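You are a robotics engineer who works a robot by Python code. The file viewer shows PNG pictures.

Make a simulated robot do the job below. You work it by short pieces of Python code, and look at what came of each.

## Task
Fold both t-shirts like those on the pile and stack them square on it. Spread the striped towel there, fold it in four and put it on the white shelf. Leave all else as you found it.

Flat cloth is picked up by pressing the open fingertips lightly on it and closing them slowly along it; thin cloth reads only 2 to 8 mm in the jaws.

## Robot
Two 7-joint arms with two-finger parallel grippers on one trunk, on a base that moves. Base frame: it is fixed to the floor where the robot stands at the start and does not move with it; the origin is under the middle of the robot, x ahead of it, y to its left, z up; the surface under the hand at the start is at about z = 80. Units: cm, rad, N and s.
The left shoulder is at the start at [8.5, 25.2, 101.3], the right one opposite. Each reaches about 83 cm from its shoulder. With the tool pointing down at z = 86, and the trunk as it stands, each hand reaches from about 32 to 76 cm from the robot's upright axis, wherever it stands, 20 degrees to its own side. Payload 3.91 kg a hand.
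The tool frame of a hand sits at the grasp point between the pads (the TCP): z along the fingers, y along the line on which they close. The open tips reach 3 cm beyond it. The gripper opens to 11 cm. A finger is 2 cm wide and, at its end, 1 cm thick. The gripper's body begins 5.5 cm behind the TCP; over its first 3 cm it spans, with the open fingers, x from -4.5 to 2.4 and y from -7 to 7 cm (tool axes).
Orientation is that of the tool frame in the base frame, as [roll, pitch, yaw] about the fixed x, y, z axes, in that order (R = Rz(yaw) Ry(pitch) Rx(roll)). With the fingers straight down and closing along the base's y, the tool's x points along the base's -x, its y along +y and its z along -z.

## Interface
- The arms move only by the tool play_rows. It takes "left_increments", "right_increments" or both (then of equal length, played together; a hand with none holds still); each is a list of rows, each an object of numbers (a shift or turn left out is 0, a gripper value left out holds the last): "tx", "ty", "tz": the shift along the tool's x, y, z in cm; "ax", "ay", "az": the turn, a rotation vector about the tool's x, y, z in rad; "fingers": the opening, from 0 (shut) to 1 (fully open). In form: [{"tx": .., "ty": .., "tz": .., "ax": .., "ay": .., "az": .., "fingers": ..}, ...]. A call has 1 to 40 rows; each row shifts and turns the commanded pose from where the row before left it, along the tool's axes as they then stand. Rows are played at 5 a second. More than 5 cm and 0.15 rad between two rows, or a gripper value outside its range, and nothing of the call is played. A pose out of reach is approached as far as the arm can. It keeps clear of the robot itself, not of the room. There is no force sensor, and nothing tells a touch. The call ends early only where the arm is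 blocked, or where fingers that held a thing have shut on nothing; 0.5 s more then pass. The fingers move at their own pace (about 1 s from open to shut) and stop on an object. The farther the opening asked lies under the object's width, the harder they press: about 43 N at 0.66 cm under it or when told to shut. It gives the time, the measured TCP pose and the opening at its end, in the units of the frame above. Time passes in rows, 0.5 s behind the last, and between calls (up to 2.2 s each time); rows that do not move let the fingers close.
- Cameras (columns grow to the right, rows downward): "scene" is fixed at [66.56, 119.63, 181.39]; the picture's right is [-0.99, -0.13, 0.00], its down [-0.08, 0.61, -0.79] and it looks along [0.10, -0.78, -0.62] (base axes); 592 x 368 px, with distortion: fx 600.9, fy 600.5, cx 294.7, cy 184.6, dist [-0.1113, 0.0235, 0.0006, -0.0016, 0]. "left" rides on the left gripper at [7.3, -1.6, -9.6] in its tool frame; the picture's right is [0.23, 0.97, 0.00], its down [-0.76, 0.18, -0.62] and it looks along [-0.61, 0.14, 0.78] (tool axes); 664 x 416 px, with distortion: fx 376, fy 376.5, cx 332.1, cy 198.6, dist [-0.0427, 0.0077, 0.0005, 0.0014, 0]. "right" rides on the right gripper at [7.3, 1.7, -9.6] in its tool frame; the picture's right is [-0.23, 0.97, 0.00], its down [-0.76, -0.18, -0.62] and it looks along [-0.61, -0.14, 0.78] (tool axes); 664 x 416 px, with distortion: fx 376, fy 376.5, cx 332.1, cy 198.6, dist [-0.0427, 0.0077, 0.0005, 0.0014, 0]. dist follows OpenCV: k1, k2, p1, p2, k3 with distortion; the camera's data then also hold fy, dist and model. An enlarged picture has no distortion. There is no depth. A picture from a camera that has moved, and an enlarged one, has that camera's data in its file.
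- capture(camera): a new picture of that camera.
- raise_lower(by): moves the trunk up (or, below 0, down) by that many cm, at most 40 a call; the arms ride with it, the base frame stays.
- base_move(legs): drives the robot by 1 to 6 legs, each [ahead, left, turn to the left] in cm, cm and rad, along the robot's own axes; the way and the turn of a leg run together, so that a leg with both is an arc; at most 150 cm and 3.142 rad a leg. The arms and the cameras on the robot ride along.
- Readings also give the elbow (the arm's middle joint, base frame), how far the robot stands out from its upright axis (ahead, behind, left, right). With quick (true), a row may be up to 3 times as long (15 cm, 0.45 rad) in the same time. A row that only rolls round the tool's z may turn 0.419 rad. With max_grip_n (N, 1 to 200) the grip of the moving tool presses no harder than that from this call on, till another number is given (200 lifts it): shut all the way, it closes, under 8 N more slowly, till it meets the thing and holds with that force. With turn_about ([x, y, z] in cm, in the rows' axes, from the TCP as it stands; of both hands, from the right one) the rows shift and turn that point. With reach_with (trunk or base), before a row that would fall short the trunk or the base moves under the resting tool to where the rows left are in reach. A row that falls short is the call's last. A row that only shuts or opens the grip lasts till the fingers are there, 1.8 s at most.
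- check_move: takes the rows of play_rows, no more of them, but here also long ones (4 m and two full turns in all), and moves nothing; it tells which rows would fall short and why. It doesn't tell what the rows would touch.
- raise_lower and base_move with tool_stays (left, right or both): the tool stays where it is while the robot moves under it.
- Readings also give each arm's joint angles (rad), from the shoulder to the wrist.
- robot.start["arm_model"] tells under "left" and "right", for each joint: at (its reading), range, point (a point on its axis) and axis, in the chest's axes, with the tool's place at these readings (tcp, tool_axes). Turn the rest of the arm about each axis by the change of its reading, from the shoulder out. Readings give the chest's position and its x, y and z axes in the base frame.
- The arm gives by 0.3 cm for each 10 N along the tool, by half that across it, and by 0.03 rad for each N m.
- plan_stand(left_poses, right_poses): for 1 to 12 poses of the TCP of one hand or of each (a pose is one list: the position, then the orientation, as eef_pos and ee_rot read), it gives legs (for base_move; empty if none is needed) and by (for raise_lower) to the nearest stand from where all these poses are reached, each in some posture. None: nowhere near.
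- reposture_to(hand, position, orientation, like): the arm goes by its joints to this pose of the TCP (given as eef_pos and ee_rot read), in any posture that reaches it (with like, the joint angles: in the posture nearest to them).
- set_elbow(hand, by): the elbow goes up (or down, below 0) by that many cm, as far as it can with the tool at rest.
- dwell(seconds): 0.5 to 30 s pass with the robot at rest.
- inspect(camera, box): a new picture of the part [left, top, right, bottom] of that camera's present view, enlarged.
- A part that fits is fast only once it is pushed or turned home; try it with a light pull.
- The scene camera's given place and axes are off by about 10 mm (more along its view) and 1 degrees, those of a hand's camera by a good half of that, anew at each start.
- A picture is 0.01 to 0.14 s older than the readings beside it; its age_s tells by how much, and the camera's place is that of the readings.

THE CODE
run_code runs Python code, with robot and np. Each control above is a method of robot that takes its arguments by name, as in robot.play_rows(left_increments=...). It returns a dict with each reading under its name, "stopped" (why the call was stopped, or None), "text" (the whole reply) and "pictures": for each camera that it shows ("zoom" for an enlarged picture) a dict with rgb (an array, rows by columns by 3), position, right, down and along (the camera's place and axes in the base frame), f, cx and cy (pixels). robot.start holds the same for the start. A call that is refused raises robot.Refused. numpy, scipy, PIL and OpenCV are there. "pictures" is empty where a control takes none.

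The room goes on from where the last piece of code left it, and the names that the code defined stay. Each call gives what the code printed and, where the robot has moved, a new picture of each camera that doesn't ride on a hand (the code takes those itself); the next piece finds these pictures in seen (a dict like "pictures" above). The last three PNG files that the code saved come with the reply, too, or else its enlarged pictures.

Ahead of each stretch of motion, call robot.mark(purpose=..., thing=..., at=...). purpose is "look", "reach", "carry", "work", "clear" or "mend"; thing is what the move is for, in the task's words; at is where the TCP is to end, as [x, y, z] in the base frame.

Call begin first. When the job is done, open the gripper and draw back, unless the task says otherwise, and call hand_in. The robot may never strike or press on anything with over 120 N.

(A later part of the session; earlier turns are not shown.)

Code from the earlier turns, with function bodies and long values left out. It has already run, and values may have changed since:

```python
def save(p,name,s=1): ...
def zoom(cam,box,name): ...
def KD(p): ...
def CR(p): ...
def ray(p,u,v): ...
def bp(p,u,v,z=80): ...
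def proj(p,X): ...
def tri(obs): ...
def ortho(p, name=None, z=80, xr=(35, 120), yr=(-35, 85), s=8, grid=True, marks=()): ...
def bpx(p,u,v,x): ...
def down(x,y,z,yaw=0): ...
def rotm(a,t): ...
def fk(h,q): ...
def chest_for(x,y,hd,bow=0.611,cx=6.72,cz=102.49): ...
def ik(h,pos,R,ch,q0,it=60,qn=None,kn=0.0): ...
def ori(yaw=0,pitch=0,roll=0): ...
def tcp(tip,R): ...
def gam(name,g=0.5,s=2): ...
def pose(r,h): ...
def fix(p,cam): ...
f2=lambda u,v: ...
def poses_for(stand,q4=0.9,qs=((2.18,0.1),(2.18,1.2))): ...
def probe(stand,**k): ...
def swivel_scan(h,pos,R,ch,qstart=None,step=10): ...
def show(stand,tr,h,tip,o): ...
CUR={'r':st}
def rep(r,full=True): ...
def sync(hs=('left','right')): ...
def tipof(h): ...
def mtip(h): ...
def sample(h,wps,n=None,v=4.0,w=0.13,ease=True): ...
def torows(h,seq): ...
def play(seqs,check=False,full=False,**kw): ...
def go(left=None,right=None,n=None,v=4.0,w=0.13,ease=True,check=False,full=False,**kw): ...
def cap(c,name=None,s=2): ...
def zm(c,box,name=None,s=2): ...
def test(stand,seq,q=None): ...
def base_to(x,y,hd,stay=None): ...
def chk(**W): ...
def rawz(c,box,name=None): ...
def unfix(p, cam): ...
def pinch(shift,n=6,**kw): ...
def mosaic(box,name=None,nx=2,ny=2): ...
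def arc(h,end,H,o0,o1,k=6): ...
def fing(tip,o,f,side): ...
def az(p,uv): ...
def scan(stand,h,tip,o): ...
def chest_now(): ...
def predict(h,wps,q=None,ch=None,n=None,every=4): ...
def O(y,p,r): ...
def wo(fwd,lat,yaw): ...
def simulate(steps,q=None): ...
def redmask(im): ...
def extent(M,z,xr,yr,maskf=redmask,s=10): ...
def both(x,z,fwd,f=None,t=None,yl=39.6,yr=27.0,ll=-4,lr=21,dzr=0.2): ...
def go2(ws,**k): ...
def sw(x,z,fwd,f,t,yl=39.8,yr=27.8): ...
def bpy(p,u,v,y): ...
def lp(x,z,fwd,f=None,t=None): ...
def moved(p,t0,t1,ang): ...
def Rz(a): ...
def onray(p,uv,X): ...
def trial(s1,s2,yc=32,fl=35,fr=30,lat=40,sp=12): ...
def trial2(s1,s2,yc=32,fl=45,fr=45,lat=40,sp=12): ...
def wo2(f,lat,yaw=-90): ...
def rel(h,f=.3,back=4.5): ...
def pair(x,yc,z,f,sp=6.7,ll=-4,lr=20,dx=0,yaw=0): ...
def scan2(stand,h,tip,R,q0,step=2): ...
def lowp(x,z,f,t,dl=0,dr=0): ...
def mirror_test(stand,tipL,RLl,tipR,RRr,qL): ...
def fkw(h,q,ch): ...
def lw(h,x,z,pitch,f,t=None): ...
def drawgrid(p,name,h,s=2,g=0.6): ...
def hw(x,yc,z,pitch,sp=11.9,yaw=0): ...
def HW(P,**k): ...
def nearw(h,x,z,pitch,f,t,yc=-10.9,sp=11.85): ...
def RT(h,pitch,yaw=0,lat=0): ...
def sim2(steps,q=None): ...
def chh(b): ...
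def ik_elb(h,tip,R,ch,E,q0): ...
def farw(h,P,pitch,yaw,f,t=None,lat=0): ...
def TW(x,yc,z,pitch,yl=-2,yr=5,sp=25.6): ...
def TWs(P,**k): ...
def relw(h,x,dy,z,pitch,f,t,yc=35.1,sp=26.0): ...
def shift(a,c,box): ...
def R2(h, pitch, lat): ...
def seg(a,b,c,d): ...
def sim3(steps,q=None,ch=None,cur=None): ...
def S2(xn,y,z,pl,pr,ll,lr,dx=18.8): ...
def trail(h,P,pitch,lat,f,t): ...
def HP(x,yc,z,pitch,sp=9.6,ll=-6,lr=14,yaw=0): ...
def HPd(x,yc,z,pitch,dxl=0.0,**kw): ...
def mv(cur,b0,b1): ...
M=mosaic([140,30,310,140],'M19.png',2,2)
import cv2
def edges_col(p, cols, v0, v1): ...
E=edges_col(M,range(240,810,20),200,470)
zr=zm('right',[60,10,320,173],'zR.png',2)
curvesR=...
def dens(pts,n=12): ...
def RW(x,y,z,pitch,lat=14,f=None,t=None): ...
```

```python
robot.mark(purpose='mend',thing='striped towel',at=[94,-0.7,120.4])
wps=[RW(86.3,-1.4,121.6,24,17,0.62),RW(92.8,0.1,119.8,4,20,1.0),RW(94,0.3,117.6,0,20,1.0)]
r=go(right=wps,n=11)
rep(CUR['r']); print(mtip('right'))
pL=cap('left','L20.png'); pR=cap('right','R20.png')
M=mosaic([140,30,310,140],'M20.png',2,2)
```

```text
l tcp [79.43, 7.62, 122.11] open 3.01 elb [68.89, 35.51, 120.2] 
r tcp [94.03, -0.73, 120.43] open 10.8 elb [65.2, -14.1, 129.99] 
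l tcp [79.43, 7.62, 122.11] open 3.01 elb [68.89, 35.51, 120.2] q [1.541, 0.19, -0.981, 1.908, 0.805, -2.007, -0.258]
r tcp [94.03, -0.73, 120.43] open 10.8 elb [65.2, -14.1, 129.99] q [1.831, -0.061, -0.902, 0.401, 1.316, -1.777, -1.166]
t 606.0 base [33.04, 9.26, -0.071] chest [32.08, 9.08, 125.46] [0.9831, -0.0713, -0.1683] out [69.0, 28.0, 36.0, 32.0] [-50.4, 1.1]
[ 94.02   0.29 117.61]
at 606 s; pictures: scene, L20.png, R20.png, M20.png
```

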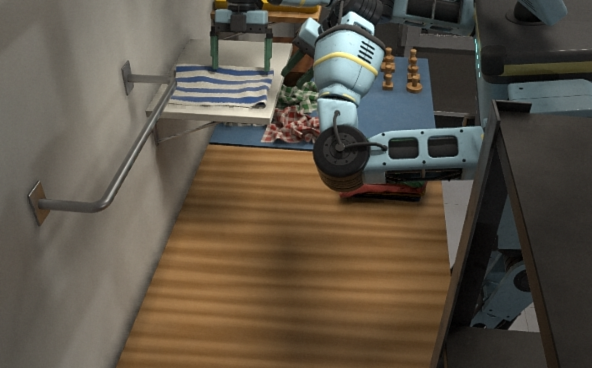

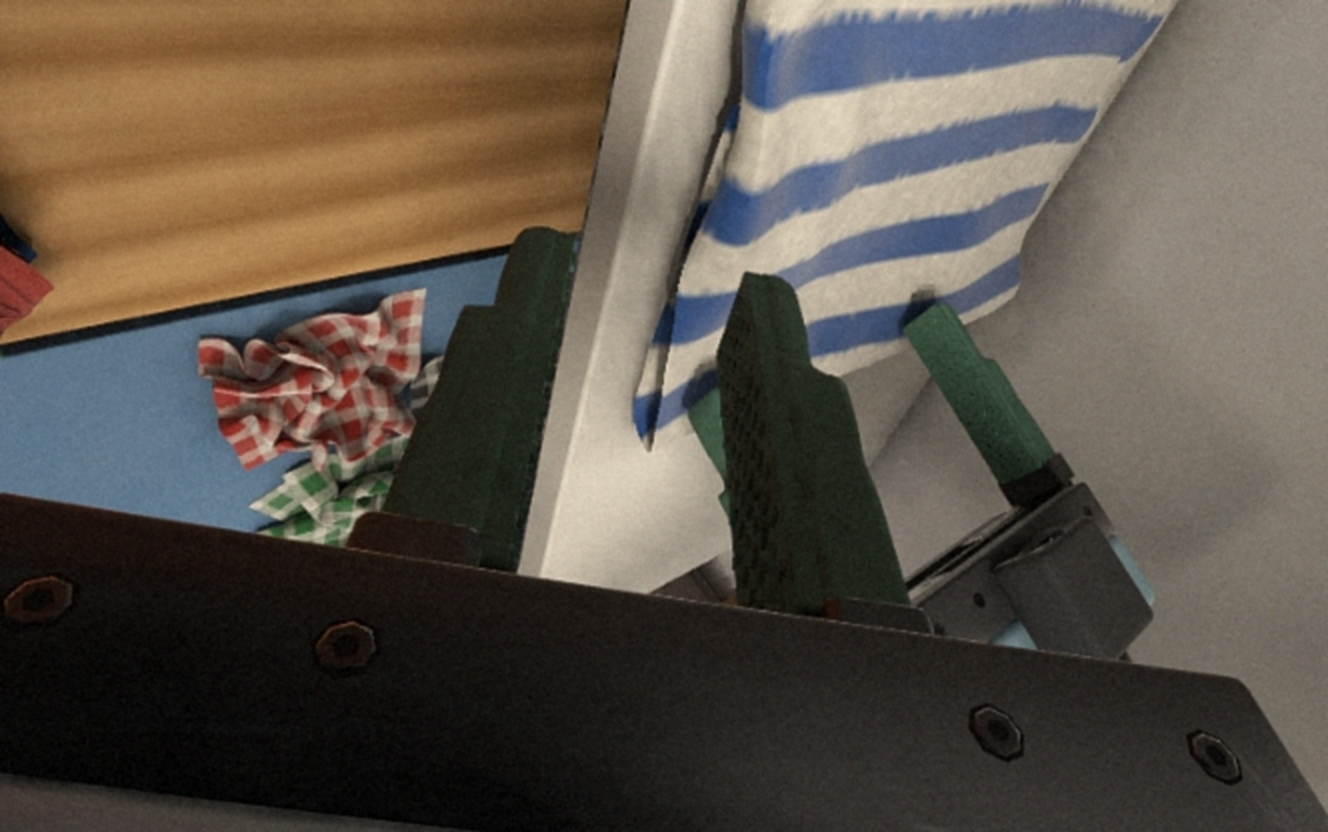

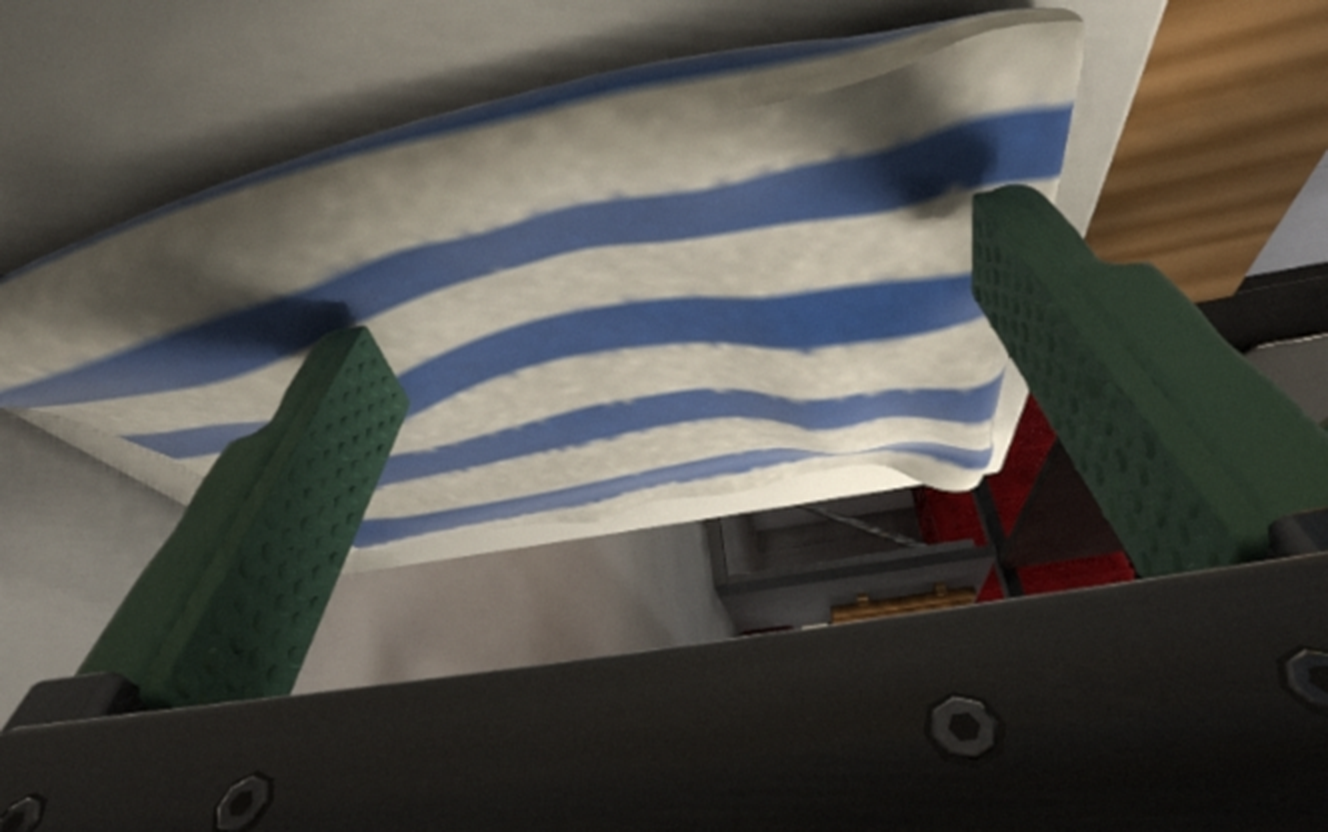

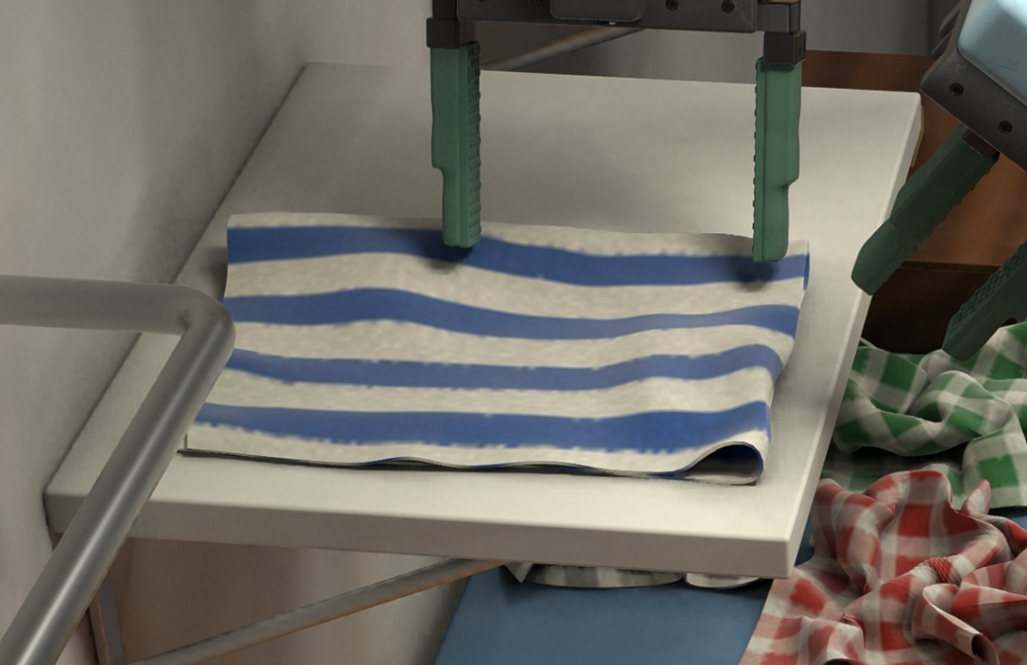

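```python
cR={0:[(0,390),(100,358),(200,325),(300,290),(380,260),(470,233),(560,212),(640,197),(720,188),(800,168),(880,150),(960,123),(1073,104)],
    1:[(60,404),(180,390),(280,355),(400,305),(480,275),(560,254),(640,242),(720,235),(800,222),(900,208),(1000,185),(1062,175)],
    2:[(410,372),(480,342),(560,315),(640,300),(720,297),(800,292),(880,284),(970,275)],
    3:[(412,414),(480,380),(560,358),(640,345),(720,346),(800,349),(880,340),(970,320)]}
for k in range(4):
    C=dens(cR[k],6); row=[]
    for u in range(300,800,40):
        v=E[u][k][0]; best=None
        for c in C:
            X,e=tri([(M,u,v),(pR,*f2(*c))])
            if best is None or e[0]<best[1]: best=(X,e[0])
        row.append((np.round(best[0],1).tolist(),round(best[1],2)))
    print(k,[r_[0] for r_ in row if r_[1]<0.1])
print('far finger +y corner',tri([(M,481,243),(pR,*f2(410,402))]),'near',tri([(M,753,259),(pR,*f2(973,288))]))
R_=RT('right',0,0,20); t_=mtip('right'); print(t_-R_[:,0]*1.0+R_[:,1]*5.4,t_-R_[:,0]*1.0-R_[:,1]*5.4)
```

```text
0 [[106.5, -0.7, 117.0], [104.9, -0.9, 117.0], [103.4, -1.0, 116.9], [101.9, -1.1, 116.9], [100.4, -1.3, 116.8], [98.8, -1.3, 116.6], [97.2, -1.3, 116.4], [95.7, -1.2, 116.3], [94.1, -1.2, 116.3], [92.5, -1.2, 116.5], [91.0, -1.2, 116.5], [89.5, -1.3, 116.5], [88.0, -1.4, 116.5]]
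1 [[106.1, 1.0, 116.5], [104.5, 0.9, 116.7], [103.0, 0.7, 116.7], [101.5, 0.5, 116.6], [99.9, 0.4, 116.3], [98.5, 0.3, 116.0], [96.9, 0.3, 115.9], [95.4, 0.4, 115.7], [93.8, 0.4, 115.9], [92.2, 0.5, 116.0], [90.7, 0.4, 116.2], [89.2, 0.4, 116.3], [87.6, 0.2, 116.4]]
2 [[99.5, 2.7, 115.9], [97.9, 2.6, 115.6], [96.4, 2.5, 115.5], [95.0, 2.5, 115.5], [93.4, 2.6, 115.7], [91.8, 2.6, 116.0], [90.3, 2.7, 116.1], [88.8, 2.6, 116.4]]
3 [[100.6, 4.4, 115.9], [99.2, 4.2, 115.5], [97.6, 4.2, 115.4], [96.1, 4.2, 115.4], [94.6, 4.2, 115.6], [93.1, 4.3, 115.9], [91.5, 4.3, 116.3], [89.9, 4.3, 116.5], [88.5, 4.1, 116.6]]
far finger +y corner (array([ 99.08,   1.22, 117.87]), [0.2572930488562501, 0.2572930488562428]) near (array([ 88.36,   1.26, 117.81]), [0.11840916685232335, 0.11840916685230442])
[ 88.62   1.23 117.95] [ 99.42   1.23 117.95]
at 606 s; pictures: none, as the robot has not moved
```

```python
robot.mark(purpose='mend',thing='striped towel',at=[94,-2.4,118.9])
wps=[RW(94,0.45,116.15,0,20,None,3),RW(94,0.2,116.03,0,20,None,4.5),RW(94,-1.4,116.03,0,20,None,9)]
r=go(right=wps,n=9,ease=False)
rep(CUR['r']); print(mtip('right'))
pL=cap('left','L21.png'); pR=cap('right','R21.png')
M=mosaic([140,30,310,140],'M21.png',2,2)
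```

```text
l tcp [79.41, 7.67, 122.11] open 3.01 elb [68.89, 35.61, 120.19] 
r tcp [93.99, -2.41, 118.86] open 10.8 elb [65.51, -16.6, 127.91] 
l tcp [79.41, 7.67, 122.11] open 3.01 elb [68.89, 35.61, 120.19] q [1.541, 0.19, -0.981, 1.908, 0.805, -2.007, -0.258]
r tcp [93.99, -2.41, 118.86] open 10.8 elb [65.51, -16.6, 127.91] q [1.766, 0.01, -0.894, 0.531, 1.309, -1.784, -1.134]
t 608.4 base [33.04, 9.27, -0.071] chest [32.06, 9.13, 125.46] [0.9832, -0.0713, -0.1681] out [69.0, 28.0, 36.0, 32.0] [-50.4, 1.1]
[ 93.98  -1.39 116.04]
at 608 s; pictures: scene, L21.png, R21.png, M21.png
```

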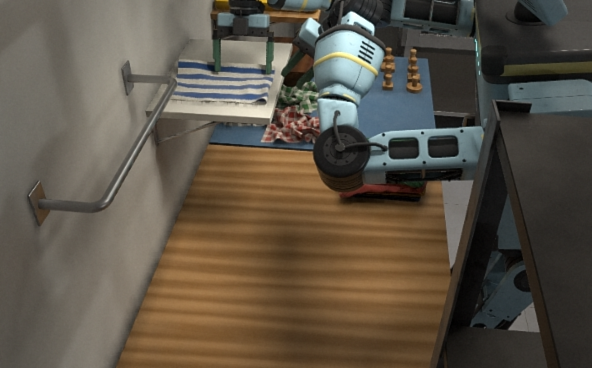

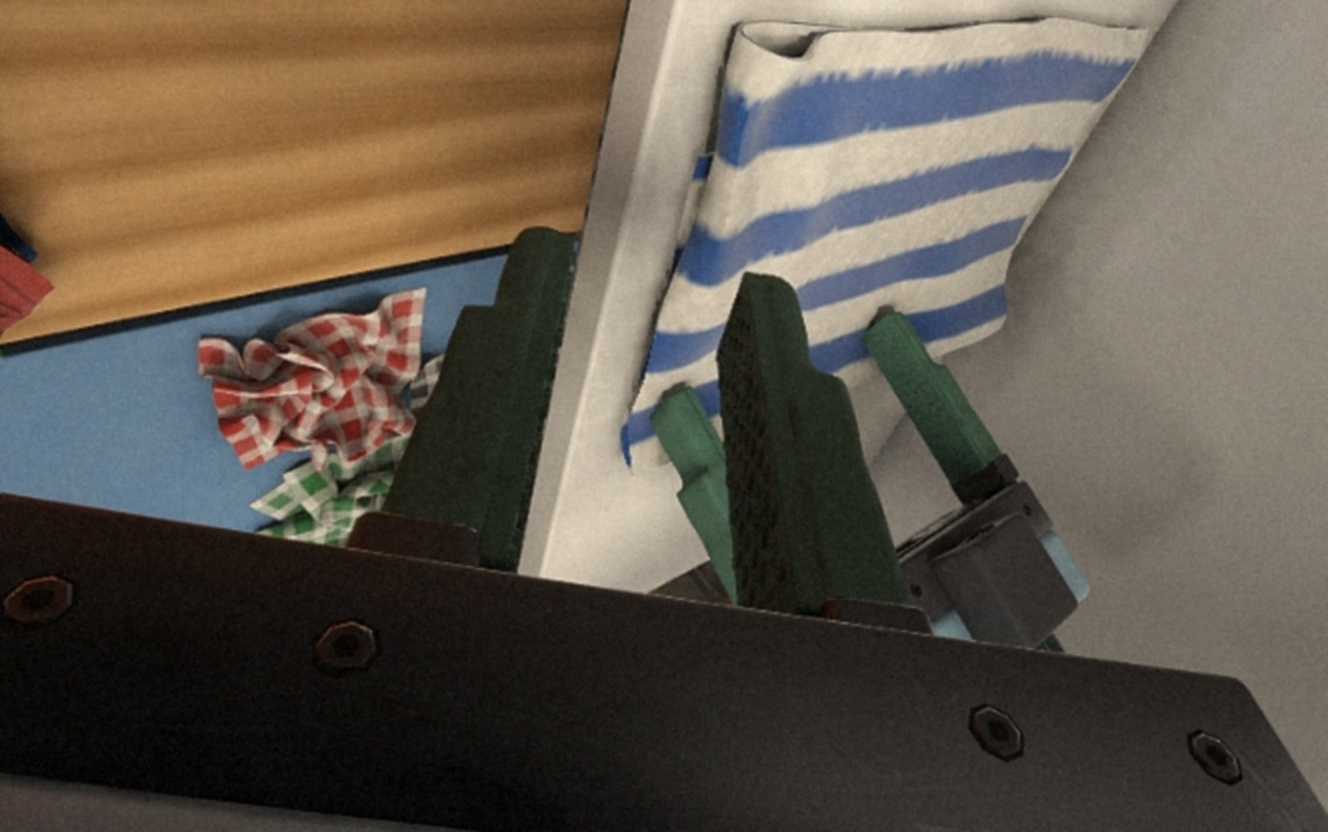

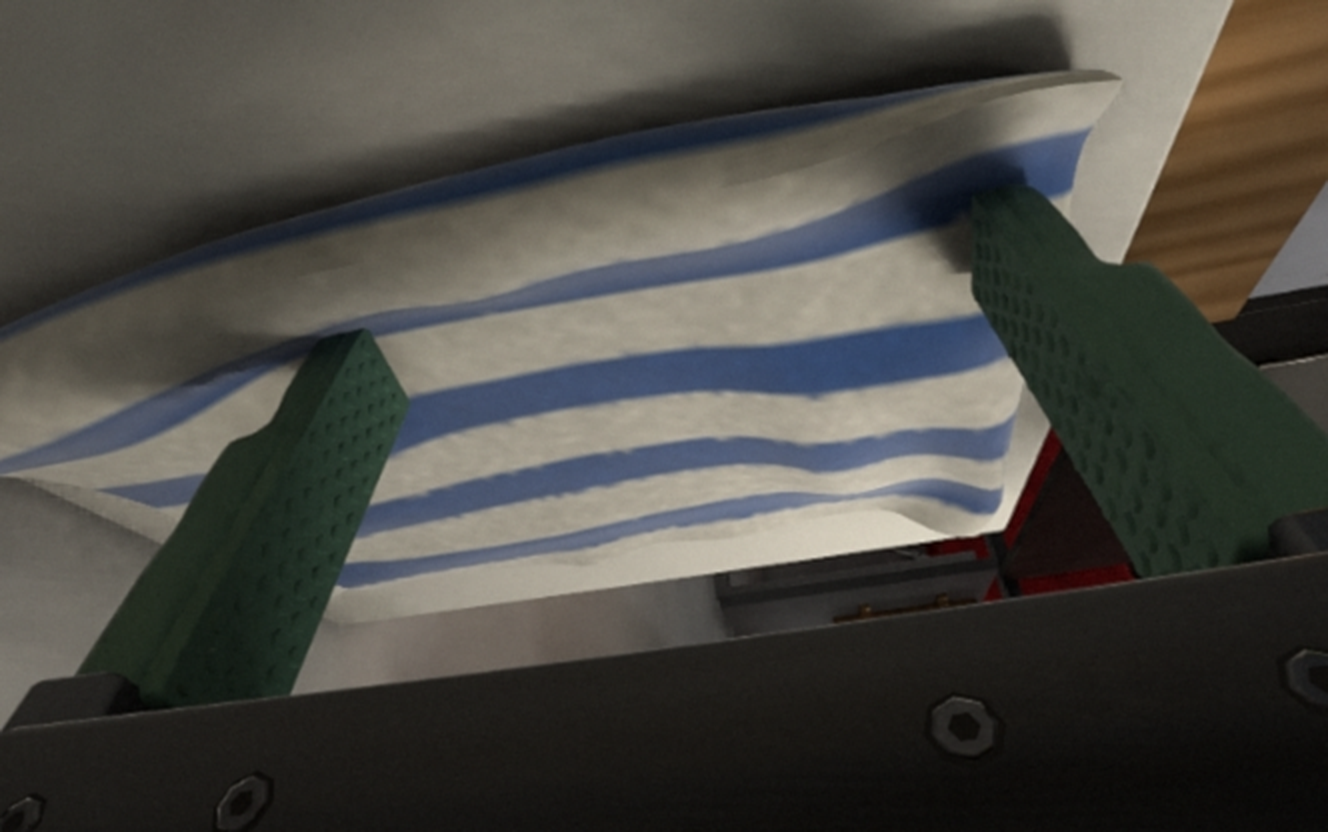

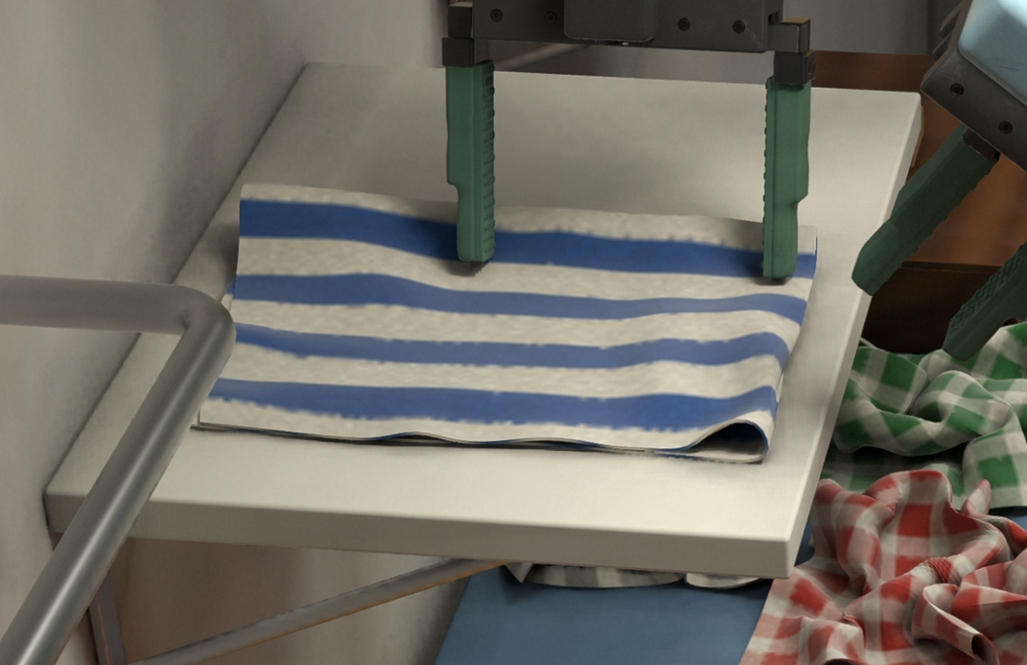

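```python
print('bottom end',np.round(bp(pL,*f2(697,157),115.7),2),'top end',np.round(bp(pL,*f2(733,32),115.8),2), tri([(pL,*f2(742,24)),(M,760,462)]))
for nm,(u,v),z in (('far corner',(193,427),115.5),('edge',(300,435),115.4),('edge',(420,440),115.4),('edge',(520,446),115.4),('edge',(640,450),115.3),('edge',(700,458),115.2),('near',(760,462),115.2)):
    print(nm,np.round(bp(M,u,v,z),1))
for (u,v) in ((745,22),(830,30),(940,25),(1045,18),(1147,30)):
    print('L',np.round(bp(pL,*f2(u,v),115.4),1))
def LW(x,y,z,pitch,lat=-6,f=None,t=None,yaw=0):
    w=(np.array([x,y,z],float),RT('left',pitch,yaw,lat),f)
    return w+(t,) if t is not None else w
q0={h:np.array(v) for h,v in zip(('left','right'),([1.541,0.19,-0.981,1.908,0.805,-2.007,-0.258],[1.766,0.01,-0.894,0.531,1.309,-1.784,-1.134]))}
cur0={'left':(tipof('left'),RT('left',38,0,-6)),'right':(tipof('right'),RT('right',0,0,20))}
for b in ((34.8,8.6,-6),(34.8,8.0,-7)):
    print('base',b)
    ch=chest_for(b[0],b[1],np.radians(b[2]),bow=.167,cx=-.9,cz=125.45)
    st=[{'left':LW(87,10,121.5,24,-14)[:2],'right':cur0['right']},
        {'left':LW(95.5,10.6,117.5,0,-20)[:2]},{'left':LW(95.5,10.4,115.6,0,-20)[:2]},{'left':LW(95.5,7.6,115.6,0,-20)[:2]},{'left':LW(95.5,7.5,115.4,0,-3)[:2]},
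        {'right':RW(95.5,-1,120,0,32)[:2]},{'right':RW(95.5,3.5,118,0,38)[:2]},{'right':RW(95.5,-3.5,116.2,0,25)[:2]}]
    sim3(st,dict(q0),ch,dict(cur0))
```

```text
bottom end [ 85.66   7.35 115.7 ] top end [ 85.52  10.51 115.8 ] (array([ 86.88,  10.2 , 114.56]), [0.10284189779206933, 0.10284189779209592])
far corner [107.1  12.2 115.5]
edge [103.2  12.1 115.4]
edge [ 98.8  11.8 115.4]
edge [ 95.2  11.8 115.4]
edge [ 91.   11.3 115.3]
edge [ 88.8  11.4 115.2]
near [ 86.6  11.4 115.2]
L [ 86.2  10.5 115.4]
L [ 89.3  10.3 115.4]
L [ 94.   10.4 115.4]
L [ 99.9  10.6 115.4]
L [108.7  10.2 115.4]
base (34.8, 8.6, -6)
l [ 87.   10.  121.5] elb [ 71.  39. 122.] max [72. 39.] wr [ 78.  15. 141.] q [ 1.59  0.33 -0.87  1.71  1.12 -1.88 -0.4 ] 
r [ 94.   -1.4 116. ] elb [ 67. -19. 126.] max [ 67. -19.] wr [ 94.  -9. 137.] q [ 1.72  0.03 -0.89  0.68  1.32 -1.8  -1.04] 
   gap arm 23.1 hands 19.7
l [ 95.5  10.6 117.5] elb [ 72.  33. 125.] max [72. 39.] wr [ 96.  18. 138.] q [ 1.67  0.16 -0.83  0.88  1.29 -1.83 -0.81] 
r [ 94.   -1.4 116. ] elb [ 67. -19. 126.] max [ 67. -19.] wr [ 94.  -9. 137.] q [ 1.72  0.03 -0.89  0.68  1.32 -1.8  -1.04] 
   gap arm 24.0 hands 17.4
l [ 95.5  10.4 115.6] elb [ 72.  33. 124.] max [72. 33.] wr [ 96.  18. 136.] q [ 1.64  0.17 -0.84  0.91  1.28 -1.81 -0.8 ] 
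r [ 94.   -1.4 116. ] elb [ 67. -19. 126.] max [ 67. -19.] wr [ 94.  -9. 137.] q [ 1.72  0.03 -0.89  0.68  1.32 -1.8  -1.04] 
   gap arm 25.0 hands 17.3
l [ 95.5   7.6 115.6] elb [ 72.  31. 124.] max [72. 33.] wr [ 96.  15. 136.] q [ 1.66  0.1  -0.85  0.84  1.27 -1.78 -0.8 ] 
r [ 94.   -1.4 116. ] elb [ 67. -19. 126.] max [ 67. -19.] wr [ 94.  -9. 137.] q [ 1.72  0.03 -0.89  0.68  1.32 -1.8  -1.04] 
   gap arm 22.5 hands 14.6
l [ 95.5   7.5 115.4] elb [ 70.  25. 129.] max [72. 30.] wr [ 96.   9. 137.] q [ 1.8  -0.09 -1.01  0.52  1.15 -1.86 -0.9 ] 
r [ 94.   -1.4 116. ] elb [ 67. -19. 126.] max [ 67. -19.] wr [ 94.  -9. 137.] q [ 1.72  0.03 -0.89  0.68  1.32 -1.8  -1.04] 
   gap arm 16.8 hands 12.1
l [ 95.5   7.5 115.4] elb [ 70.  25. 129.] max [70. 25.] wr [ 96.   9. 137.] q [ 1.8  -0.09 -1.01  0.52  1.15 -1.86 -0.9 ] 
r [ 95.5  -1.  120. ] elb [ 66. -17. 130.] max [ 67. -17.] wr [ 95. -13. 139.] q [ 1.81 -0.02 -0.78  0.42  1.41 -1.76 -1.18] 
   gap arm 17.0 hands 12.3
l [ 95.5   7.5 115.4] elb [ 70.  25. 129.] max [70. 25.] wr [ 96.   9. 137.] q [ 1.8  -0.09 -1.01  0.52  1.15 -1.86 -0.9 ] 
r [ 95.5   3.5 118. ] elb [ 67. -17. 127.] max [ 67. -17.] wr [ 95. -10. 135.] q [ 1.72 -0.04 -0.75  0.51  1.44 -1.67 -1.12] 
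   gap arm 16.0 hands 9.4
l [ 95.5   7.5 115.4] elb [ 70.  25. 129.] max [70. 25.] wr [ 96.   9. 137.] q [ 1.8  -0.09 -1.01  0.52  1.15 -1.86 -0.9 ] 
r [ 95.5  -3.5 116.2] elb [ 66. -19. 127.] max [ 67. -17.] wr [ 95. -13. 136.] q [ 1.75  0.03 -0.85  0.53  1.35 -1.77 -1.17] 
   gap arm 16.5 hands 10.1
base (34.8, 8.0, -7)
l [ 87.   10.  121.5] elb [ 72.  39. 122.] max [72. 39.] wr [ 78.  15. 141.] q [ 1.59  0.38 -0.87  1.74  1.14 -1.88 -0.39] 
r [ 94.   -1.4 116. ] elb [ 66. -18. 127.] max [ 66. -18.] wr [ 94.  -9. 137.] q [ 1.74 -0.02 -0.89  0.61  1.32 -1.79 -1.07] 
   gap arm 22.9 hands 19.7
l [ 95.5  10.6 117.5] elb [ 72.  33. 125.] max [72. 39.] wr [ 96.  18. 138.] q [ 1.66  0.21 -0.84  0.93  1.31 -1.84 -0.79] 
r [ 94.   -1.4 116. ] elb [ 66. -18. 127.] max [ 66. -18.] wr [ 94.  -9. 137.] q [ 1.74 -0.02 -0.89  0.61  1.32 -1.79 -1.07] 
   gap arm 23.9 hands 17.4
l [ 95.5  10.4 115.6] elb [ 72.  34. 123.] max [72. 34.] wr [ 96.  18. 136.] q [ 1.63  0.21 -0.84  0.96  1.3  -1.82 -0.78] 
r [ 94.   -1.4 116. ] elb [ 66. -18. 127.] max [ 66. -18.] wr [ 94.  -9. 137.] q [ 1.74 -0.02 -0.89  0.61  1.32 -1.79 -1.07] 
   gap arm 25.0 hands 17.3
l [ 95.5   7.6 115.6] elb [ 72.  31. 124.] max [72. 33.] wr [ 96.  15. 136.] q [ 1.65  0.15 -0.86  0.89  1.29 -1.79 -0.78] 
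r [ 94.   -1.4 116. ] elb [ 66. -18. 127.] max [ 66. -18.] wr [ 94.  -9. 137.] q [ 1.74 -0.02 -0.89  0.61  1.32 -1.79 -1.07] 
   gap arm 22.5 hands 14.6
l [ 95.5   7.5 115.4] elb [ 71.  26. 128.] max [72. 31.] wr [ 96.   9. 137.] q [ 1.78 -0.02 -1.02  0.62  1.17 -1.88 -0.85] 
r [ 94.   -1.4 116. ] elb [ 66. -18. 127.] max [ 66. -18.] wr [ 94.  -9. 137.] q [ 1.74 -0.02 -0.89  0.61  1.32 -1.79 -1.07] 
   gap arm 16.8 hands 12.1
l [ 95.5   7.5 115.4] elb [ 71.  26. 128.] max [71. 26.] wr [ 96.   9. 137.] q [ 1.78 -0.02 -1.02  0.62  1.17 -1.88 -0.85] 
r [ 95.5  -1.  120. ] elb [ 65. -15. 132.] max [ 66. -15.] wr [ 95. -13. 139.] q [ 1.89 -0.13 -0.79  0.19  1.4  -1.73 -1.3 ] 
   gap arm 17.0 hands 12.3
l [ 95.5   7.5 115.4] elb [ 71.  26. 128.] max [71. 26.] wr [ 96.   9. 137.] q [ 1.78 -0.02 -1.02  0.62  1.17 -1.88 -0.85] 
r [ 95.5   3.5 118. ] elb [ 65. -12. 132.] max [ 65. -12.] wr [ 96. -10. 135.] q [ 1.88 -0.21 -0.75  0.05  1.44 -1.64 -1.36] 
   gap arm 16.0 hands 9.4
l [ 95.5   7.5 115.4] elb [ 71.  26. 128.] max [71. 26.] wr [ 96.   9. 137.] q [ 1.78 -0.02 -1.02  0.62  1.17 -1.88 -0.85] 
r [ 95.5  -3.5 116.2] elb [ 65. -13. 132.] max [ 65. -12.] wr [ 96. -13. 136.] q [ 1.9  -0.17 -0.85  0.05  1.33 -1.71 -1.41] ERR 0.4
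   gap arm 16.5 hands 10.1
at 608 s; pictures: none, as the robot has not moved
```

```python
robot.mark(purpose='mend',thing='striped towel',at=[95.8,10.3,120.2])
r=base_to(34.7,8.7,-6,stay='right')
print(tipof('left'),tipof('right'))
wps=[LW(89.5,8.6,121.4,20,-14,0.7),LW(94.8,9.2,119.4,3,-20,1.0),LW(95.8,9.3,117.4,0,-20,1.0)]
r=go(left=wps,n=11)
rep(CUR['r']); print(mtip('left'),mtip('right'))
pL=cap('left','L22.png'); pR=cap('right','R22.png')
M=mosaic([140,30,310,140],'M22.png',2,2)
```

```text
l tcp [80.93, 5.55, 122.04] open 3.01 elb [71.29, 33.78, 120.1] q [1.539, 0.19, -0.981, 1.911, 0.803, -2.007, -0.258]
r tcp [93.97, -2.48, 118.79] open 10.8 elb [66.3, -18.29, 126.61] q [1.728, 0.012, -0.883, 0.653, 1.314, -1.799, -1.061]
t 609.8 base [34.49, 8.38, -0.113] chest [33.69, 8.54, 125.44] [0.9802, -0.104, -0.1686] out [68.0, 28.0, 36.0, 32.0] [-50.4, 1.0]
[ 82.74   5.17 119.68] [ 93.97  -1.45 115.97]
l tcp [95.74, 10.38, 120.25] open 11.0 elb [71.6, 32.4, 126.7] 
r tcp [93.93, -2.47, 118.83] open 10.8 elb [66.29, -18.3, 126.7] 
l tcp [95.74, 10.38, 120.25] open 11.0 elb [71.6, 32.4, 126.7] q [1.735, 0.15, -0.965, 0.812, 1.4, -1.763, -0.817]
r tcp [93.93, -2.47, 118.83] open 10.8 elb [66.29, -18.3, 126.7] q [1.728, 0.012, -0.883, 0.651, 1.314, -1.798, -1.063]
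t 612.5 base [34.5, 8.37, -0.113] chest [33.62, 8.57, 125.46] [0.9805, -0.1041, -0.1668] out [68.0, 28.0, 36.0, 32.0] [-50.4, 1.0]
[ 95.74   9.35 117.43] [ 93.93  -1.44 116.01]
at 612 s; pictures: scene, L22.png, R22.png, M22.png
```

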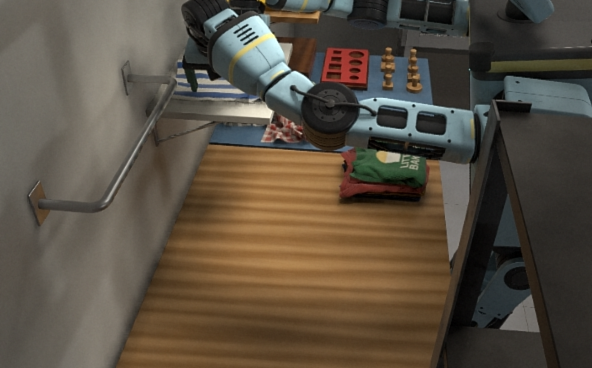

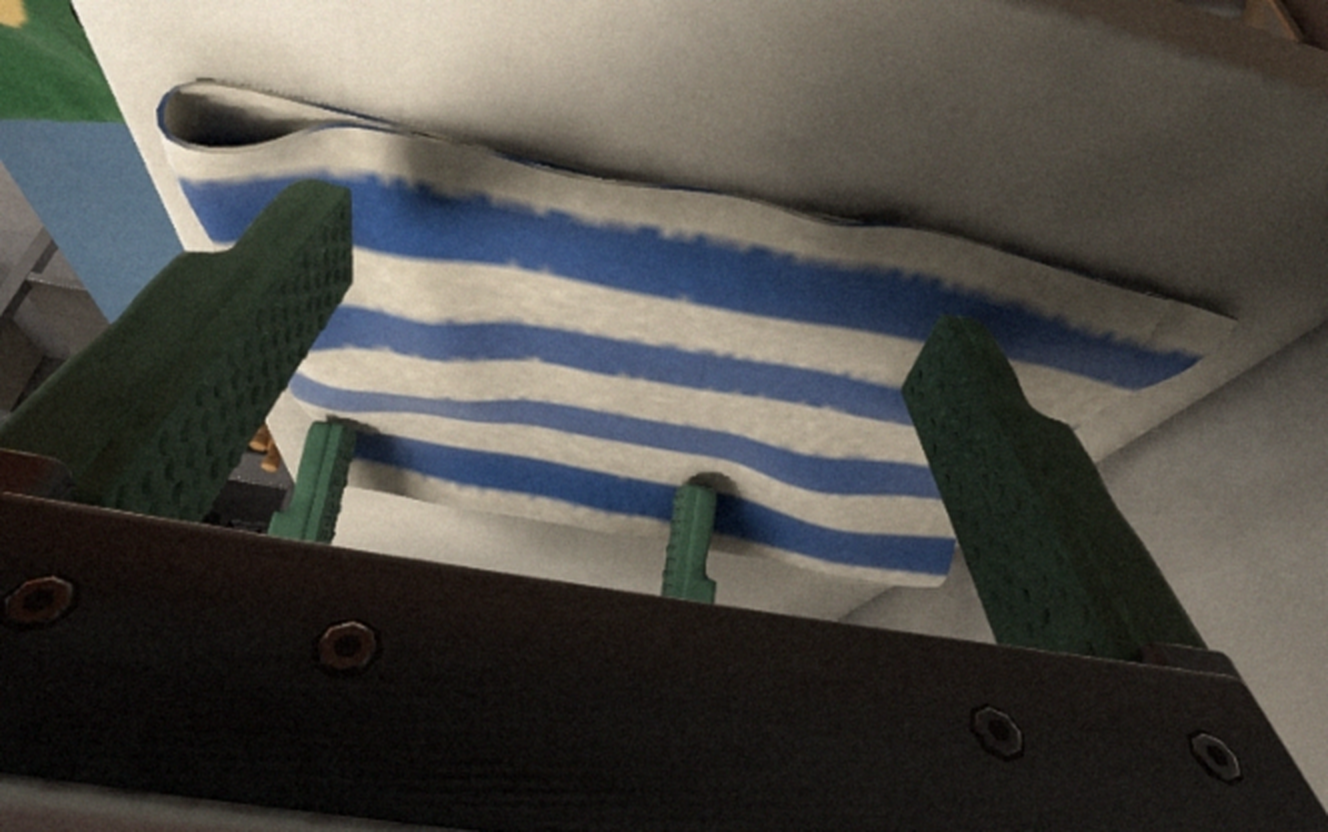

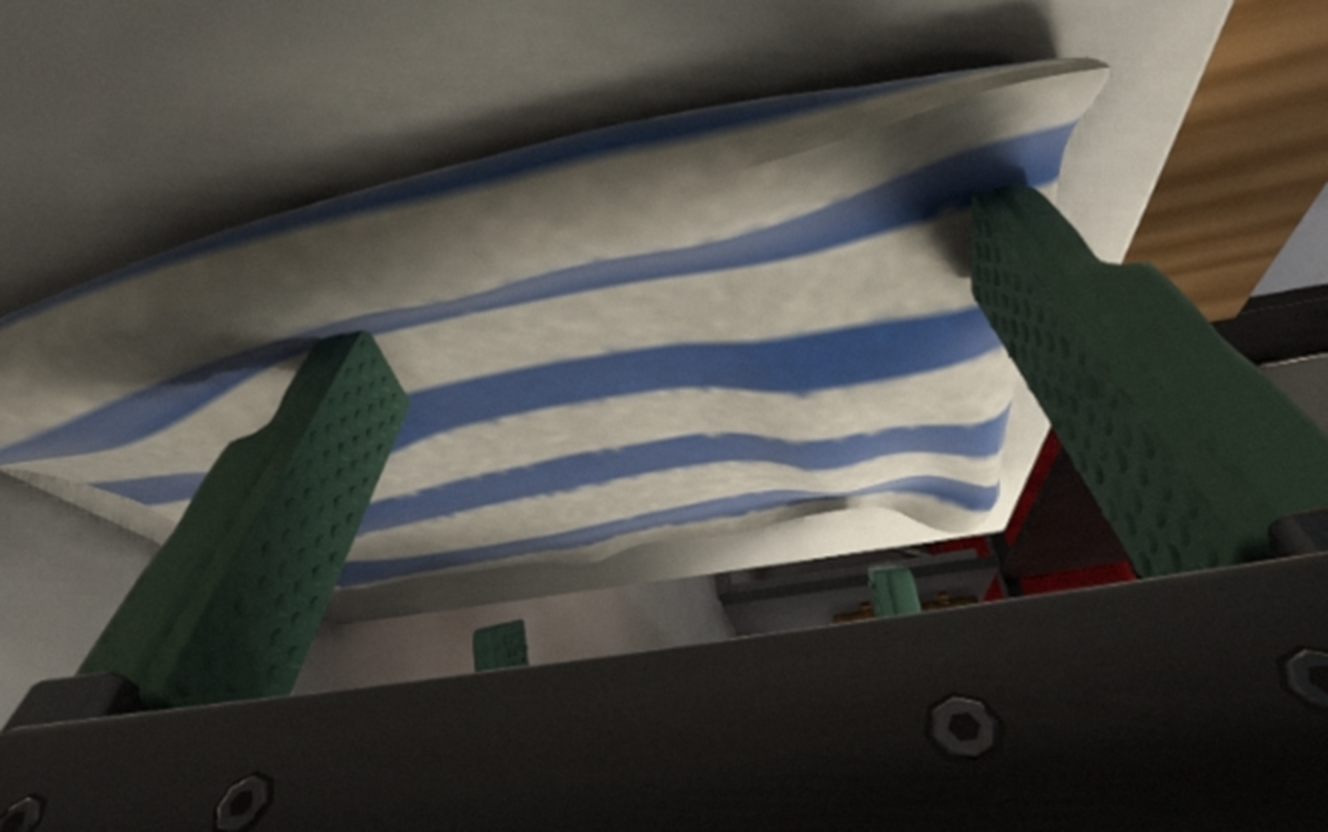

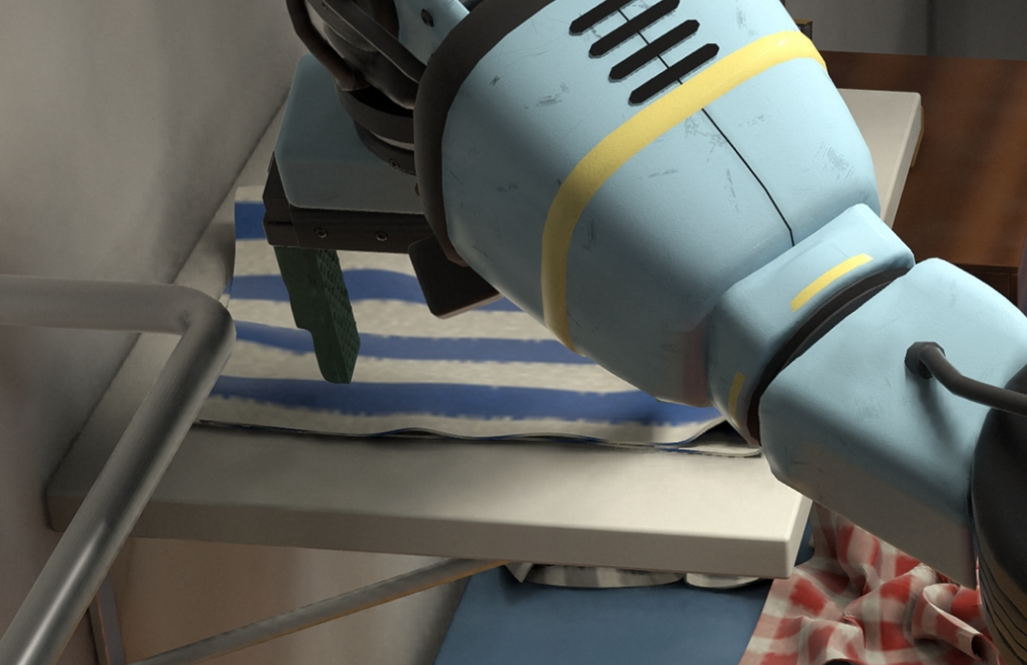

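```python
for (u,v) in ((205,80),(390,128),(440,140),(620,180),(900,225),(1000,255),(1050,270),(1237,320)):
    print((u,v),[np.round(bp(pL,*f2(u,v),z)[:2],2).tolist() for z in (115.0,115.3,115.6)])
print('far corner',tri([(pL,*f2(1237,320)),(M,192,425)]))
R_=RT('left',0,0,-20); t_=mtip('left')
for sx in (1,-1):
    for sy in (1,-1):
        P=t_+R_[:,0]*sx+R_[:,1]*5.5*sy; print(np.round(P,2),np.round(np.array(proj(pL,P))*2+0.5,0))
z2=zm('left',[480,130,660,260],'zL.png',2); gam('zL.png',0.6,1)
z1=zm('left',[60,20,260,145],'zL2.png',2); gam('zL2.png',0.7,1)
```

```text
(205, 80) [[86.78, 9.95], [86.97, 10.23], [87.17, 10.51]]
(390, 128) [[90.23, 9.75], [90.33, 10.04], [90.44, 10.32]]
(440, 140) [[91.2, 9.73], [91.28, 10.01], [91.36, 10.29]]
(620, 180) [[94.82, 9.73], [94.81, 10.01], [94.8, 10.29]]
(900, 225) [[100.7, 10.25], [100.53, 10.52], [100.36, 10.79]]
(1000, 255) [[103.13, 10.09], [102.9, 10.37], [102.67, 10.64]]
(1050, 270) [[104.41, 10.01], [104.15, 10.29], [103.89, 10.56]]
(1237, 320) [[109.49, 9.88], [109.09, 10.16], [108.7, 10.44]]
far corner (array([107.6 ,  11.28, 115.71]), [0.6339015874316596, 0.6339015874316469])
[101.24  10.29 117.09] [[936. 308.]]
[ 90.24  10.29 117.09] [[355. 183.]]
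[101.24   8.41 117.77] [[893. 386.]]
[ 90.24   8.41 117.77] [[357. 280.]]
at 612 s; pictures: zL.png, zL2.png
```

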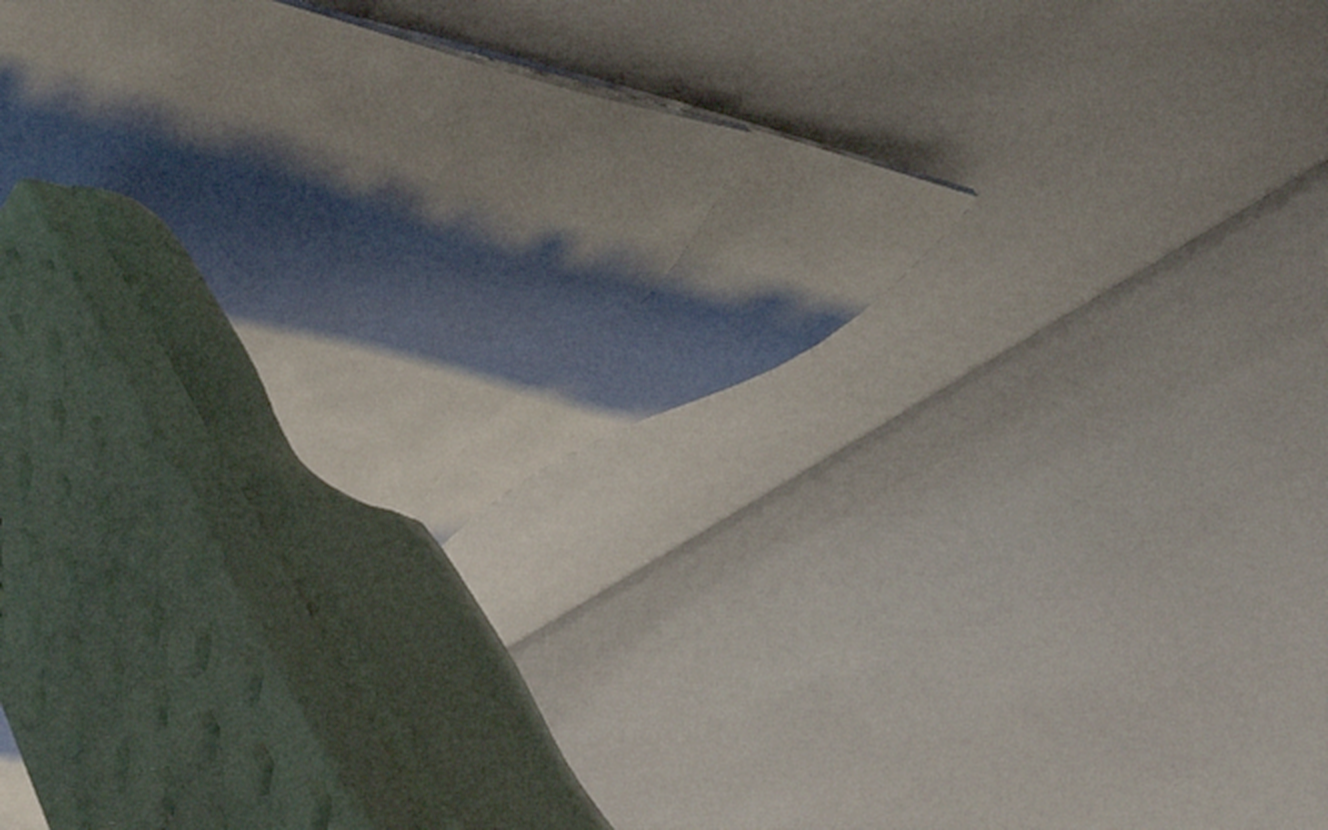

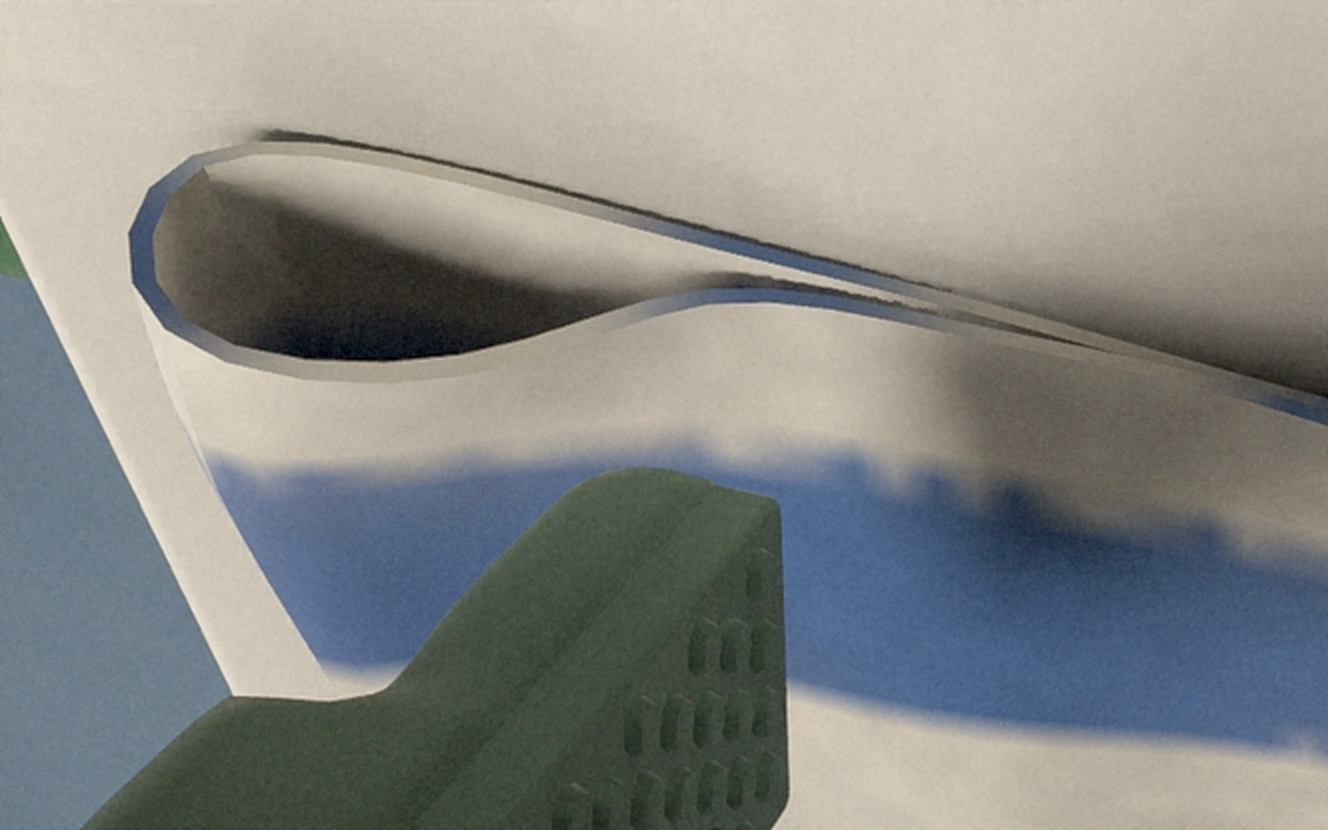

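```python
print(np.round(RT('left',0,1.5,-20),3))
robot.mark(purpose='mend',thing='striped towel',at=[95.8,9.8,118.3])
wl=[LW(95.8,8.9,116.1,0,-20,None,yaw=1.5),LW(95.8,8.85,115.5,0,-20,None,yaw=1.5)]
wr=[RW(94,-1.45,115.72,0,20)]
r=go(left=wl,right=wr,n=5)
rep(CUR['r']); print(mtip('left')-tipof('left'),mtip('right')-tipof('right'))
pL=cap('left','L23.png'); pR=cap('right','R23.png')
```

```text
[[-0.03  1.    0.01]
 [ 0.94  0.03 -0.34]
 [-0.34 -0.   -0.94]]
l tcp [95.71, 9.93, 118.34] open 11.0 elb [71.59, 32.71, 125.39] 
r tcp [93.93, -2.48, 118.7] open 10.8 elb [66.29, -18.4, 126.6] 
  dev right [-0.07 -0.    0.16]
l tcp [95.71, 9.93, 118.34] open 11.0 elb [71.59, 32.71, 125.39] q [1.695, 0.157, -0.969, 0.848, 1.384, -1.733, -0.782]
r tcp [93.93, -2.48, 118.7] open 10.8 elb [66.29, -18.4, 126.6] q [1.724, 0.014, -0.883, 0.654, 1.312, -1.796, -1.063]
t 613.6 base [34.5, 8.37, -0.113] chest [33.6, 8.58, 125.46] [0.9805, -0.1041, -0.1665] out [68.0, 28.0, 36.0, 32.0] [-50.4, 1.0]
[-0.07  0.05  0.02] [-0.07 -0.    0.16]
at 614 s; pictures: scene, L23.png, R23.png
```

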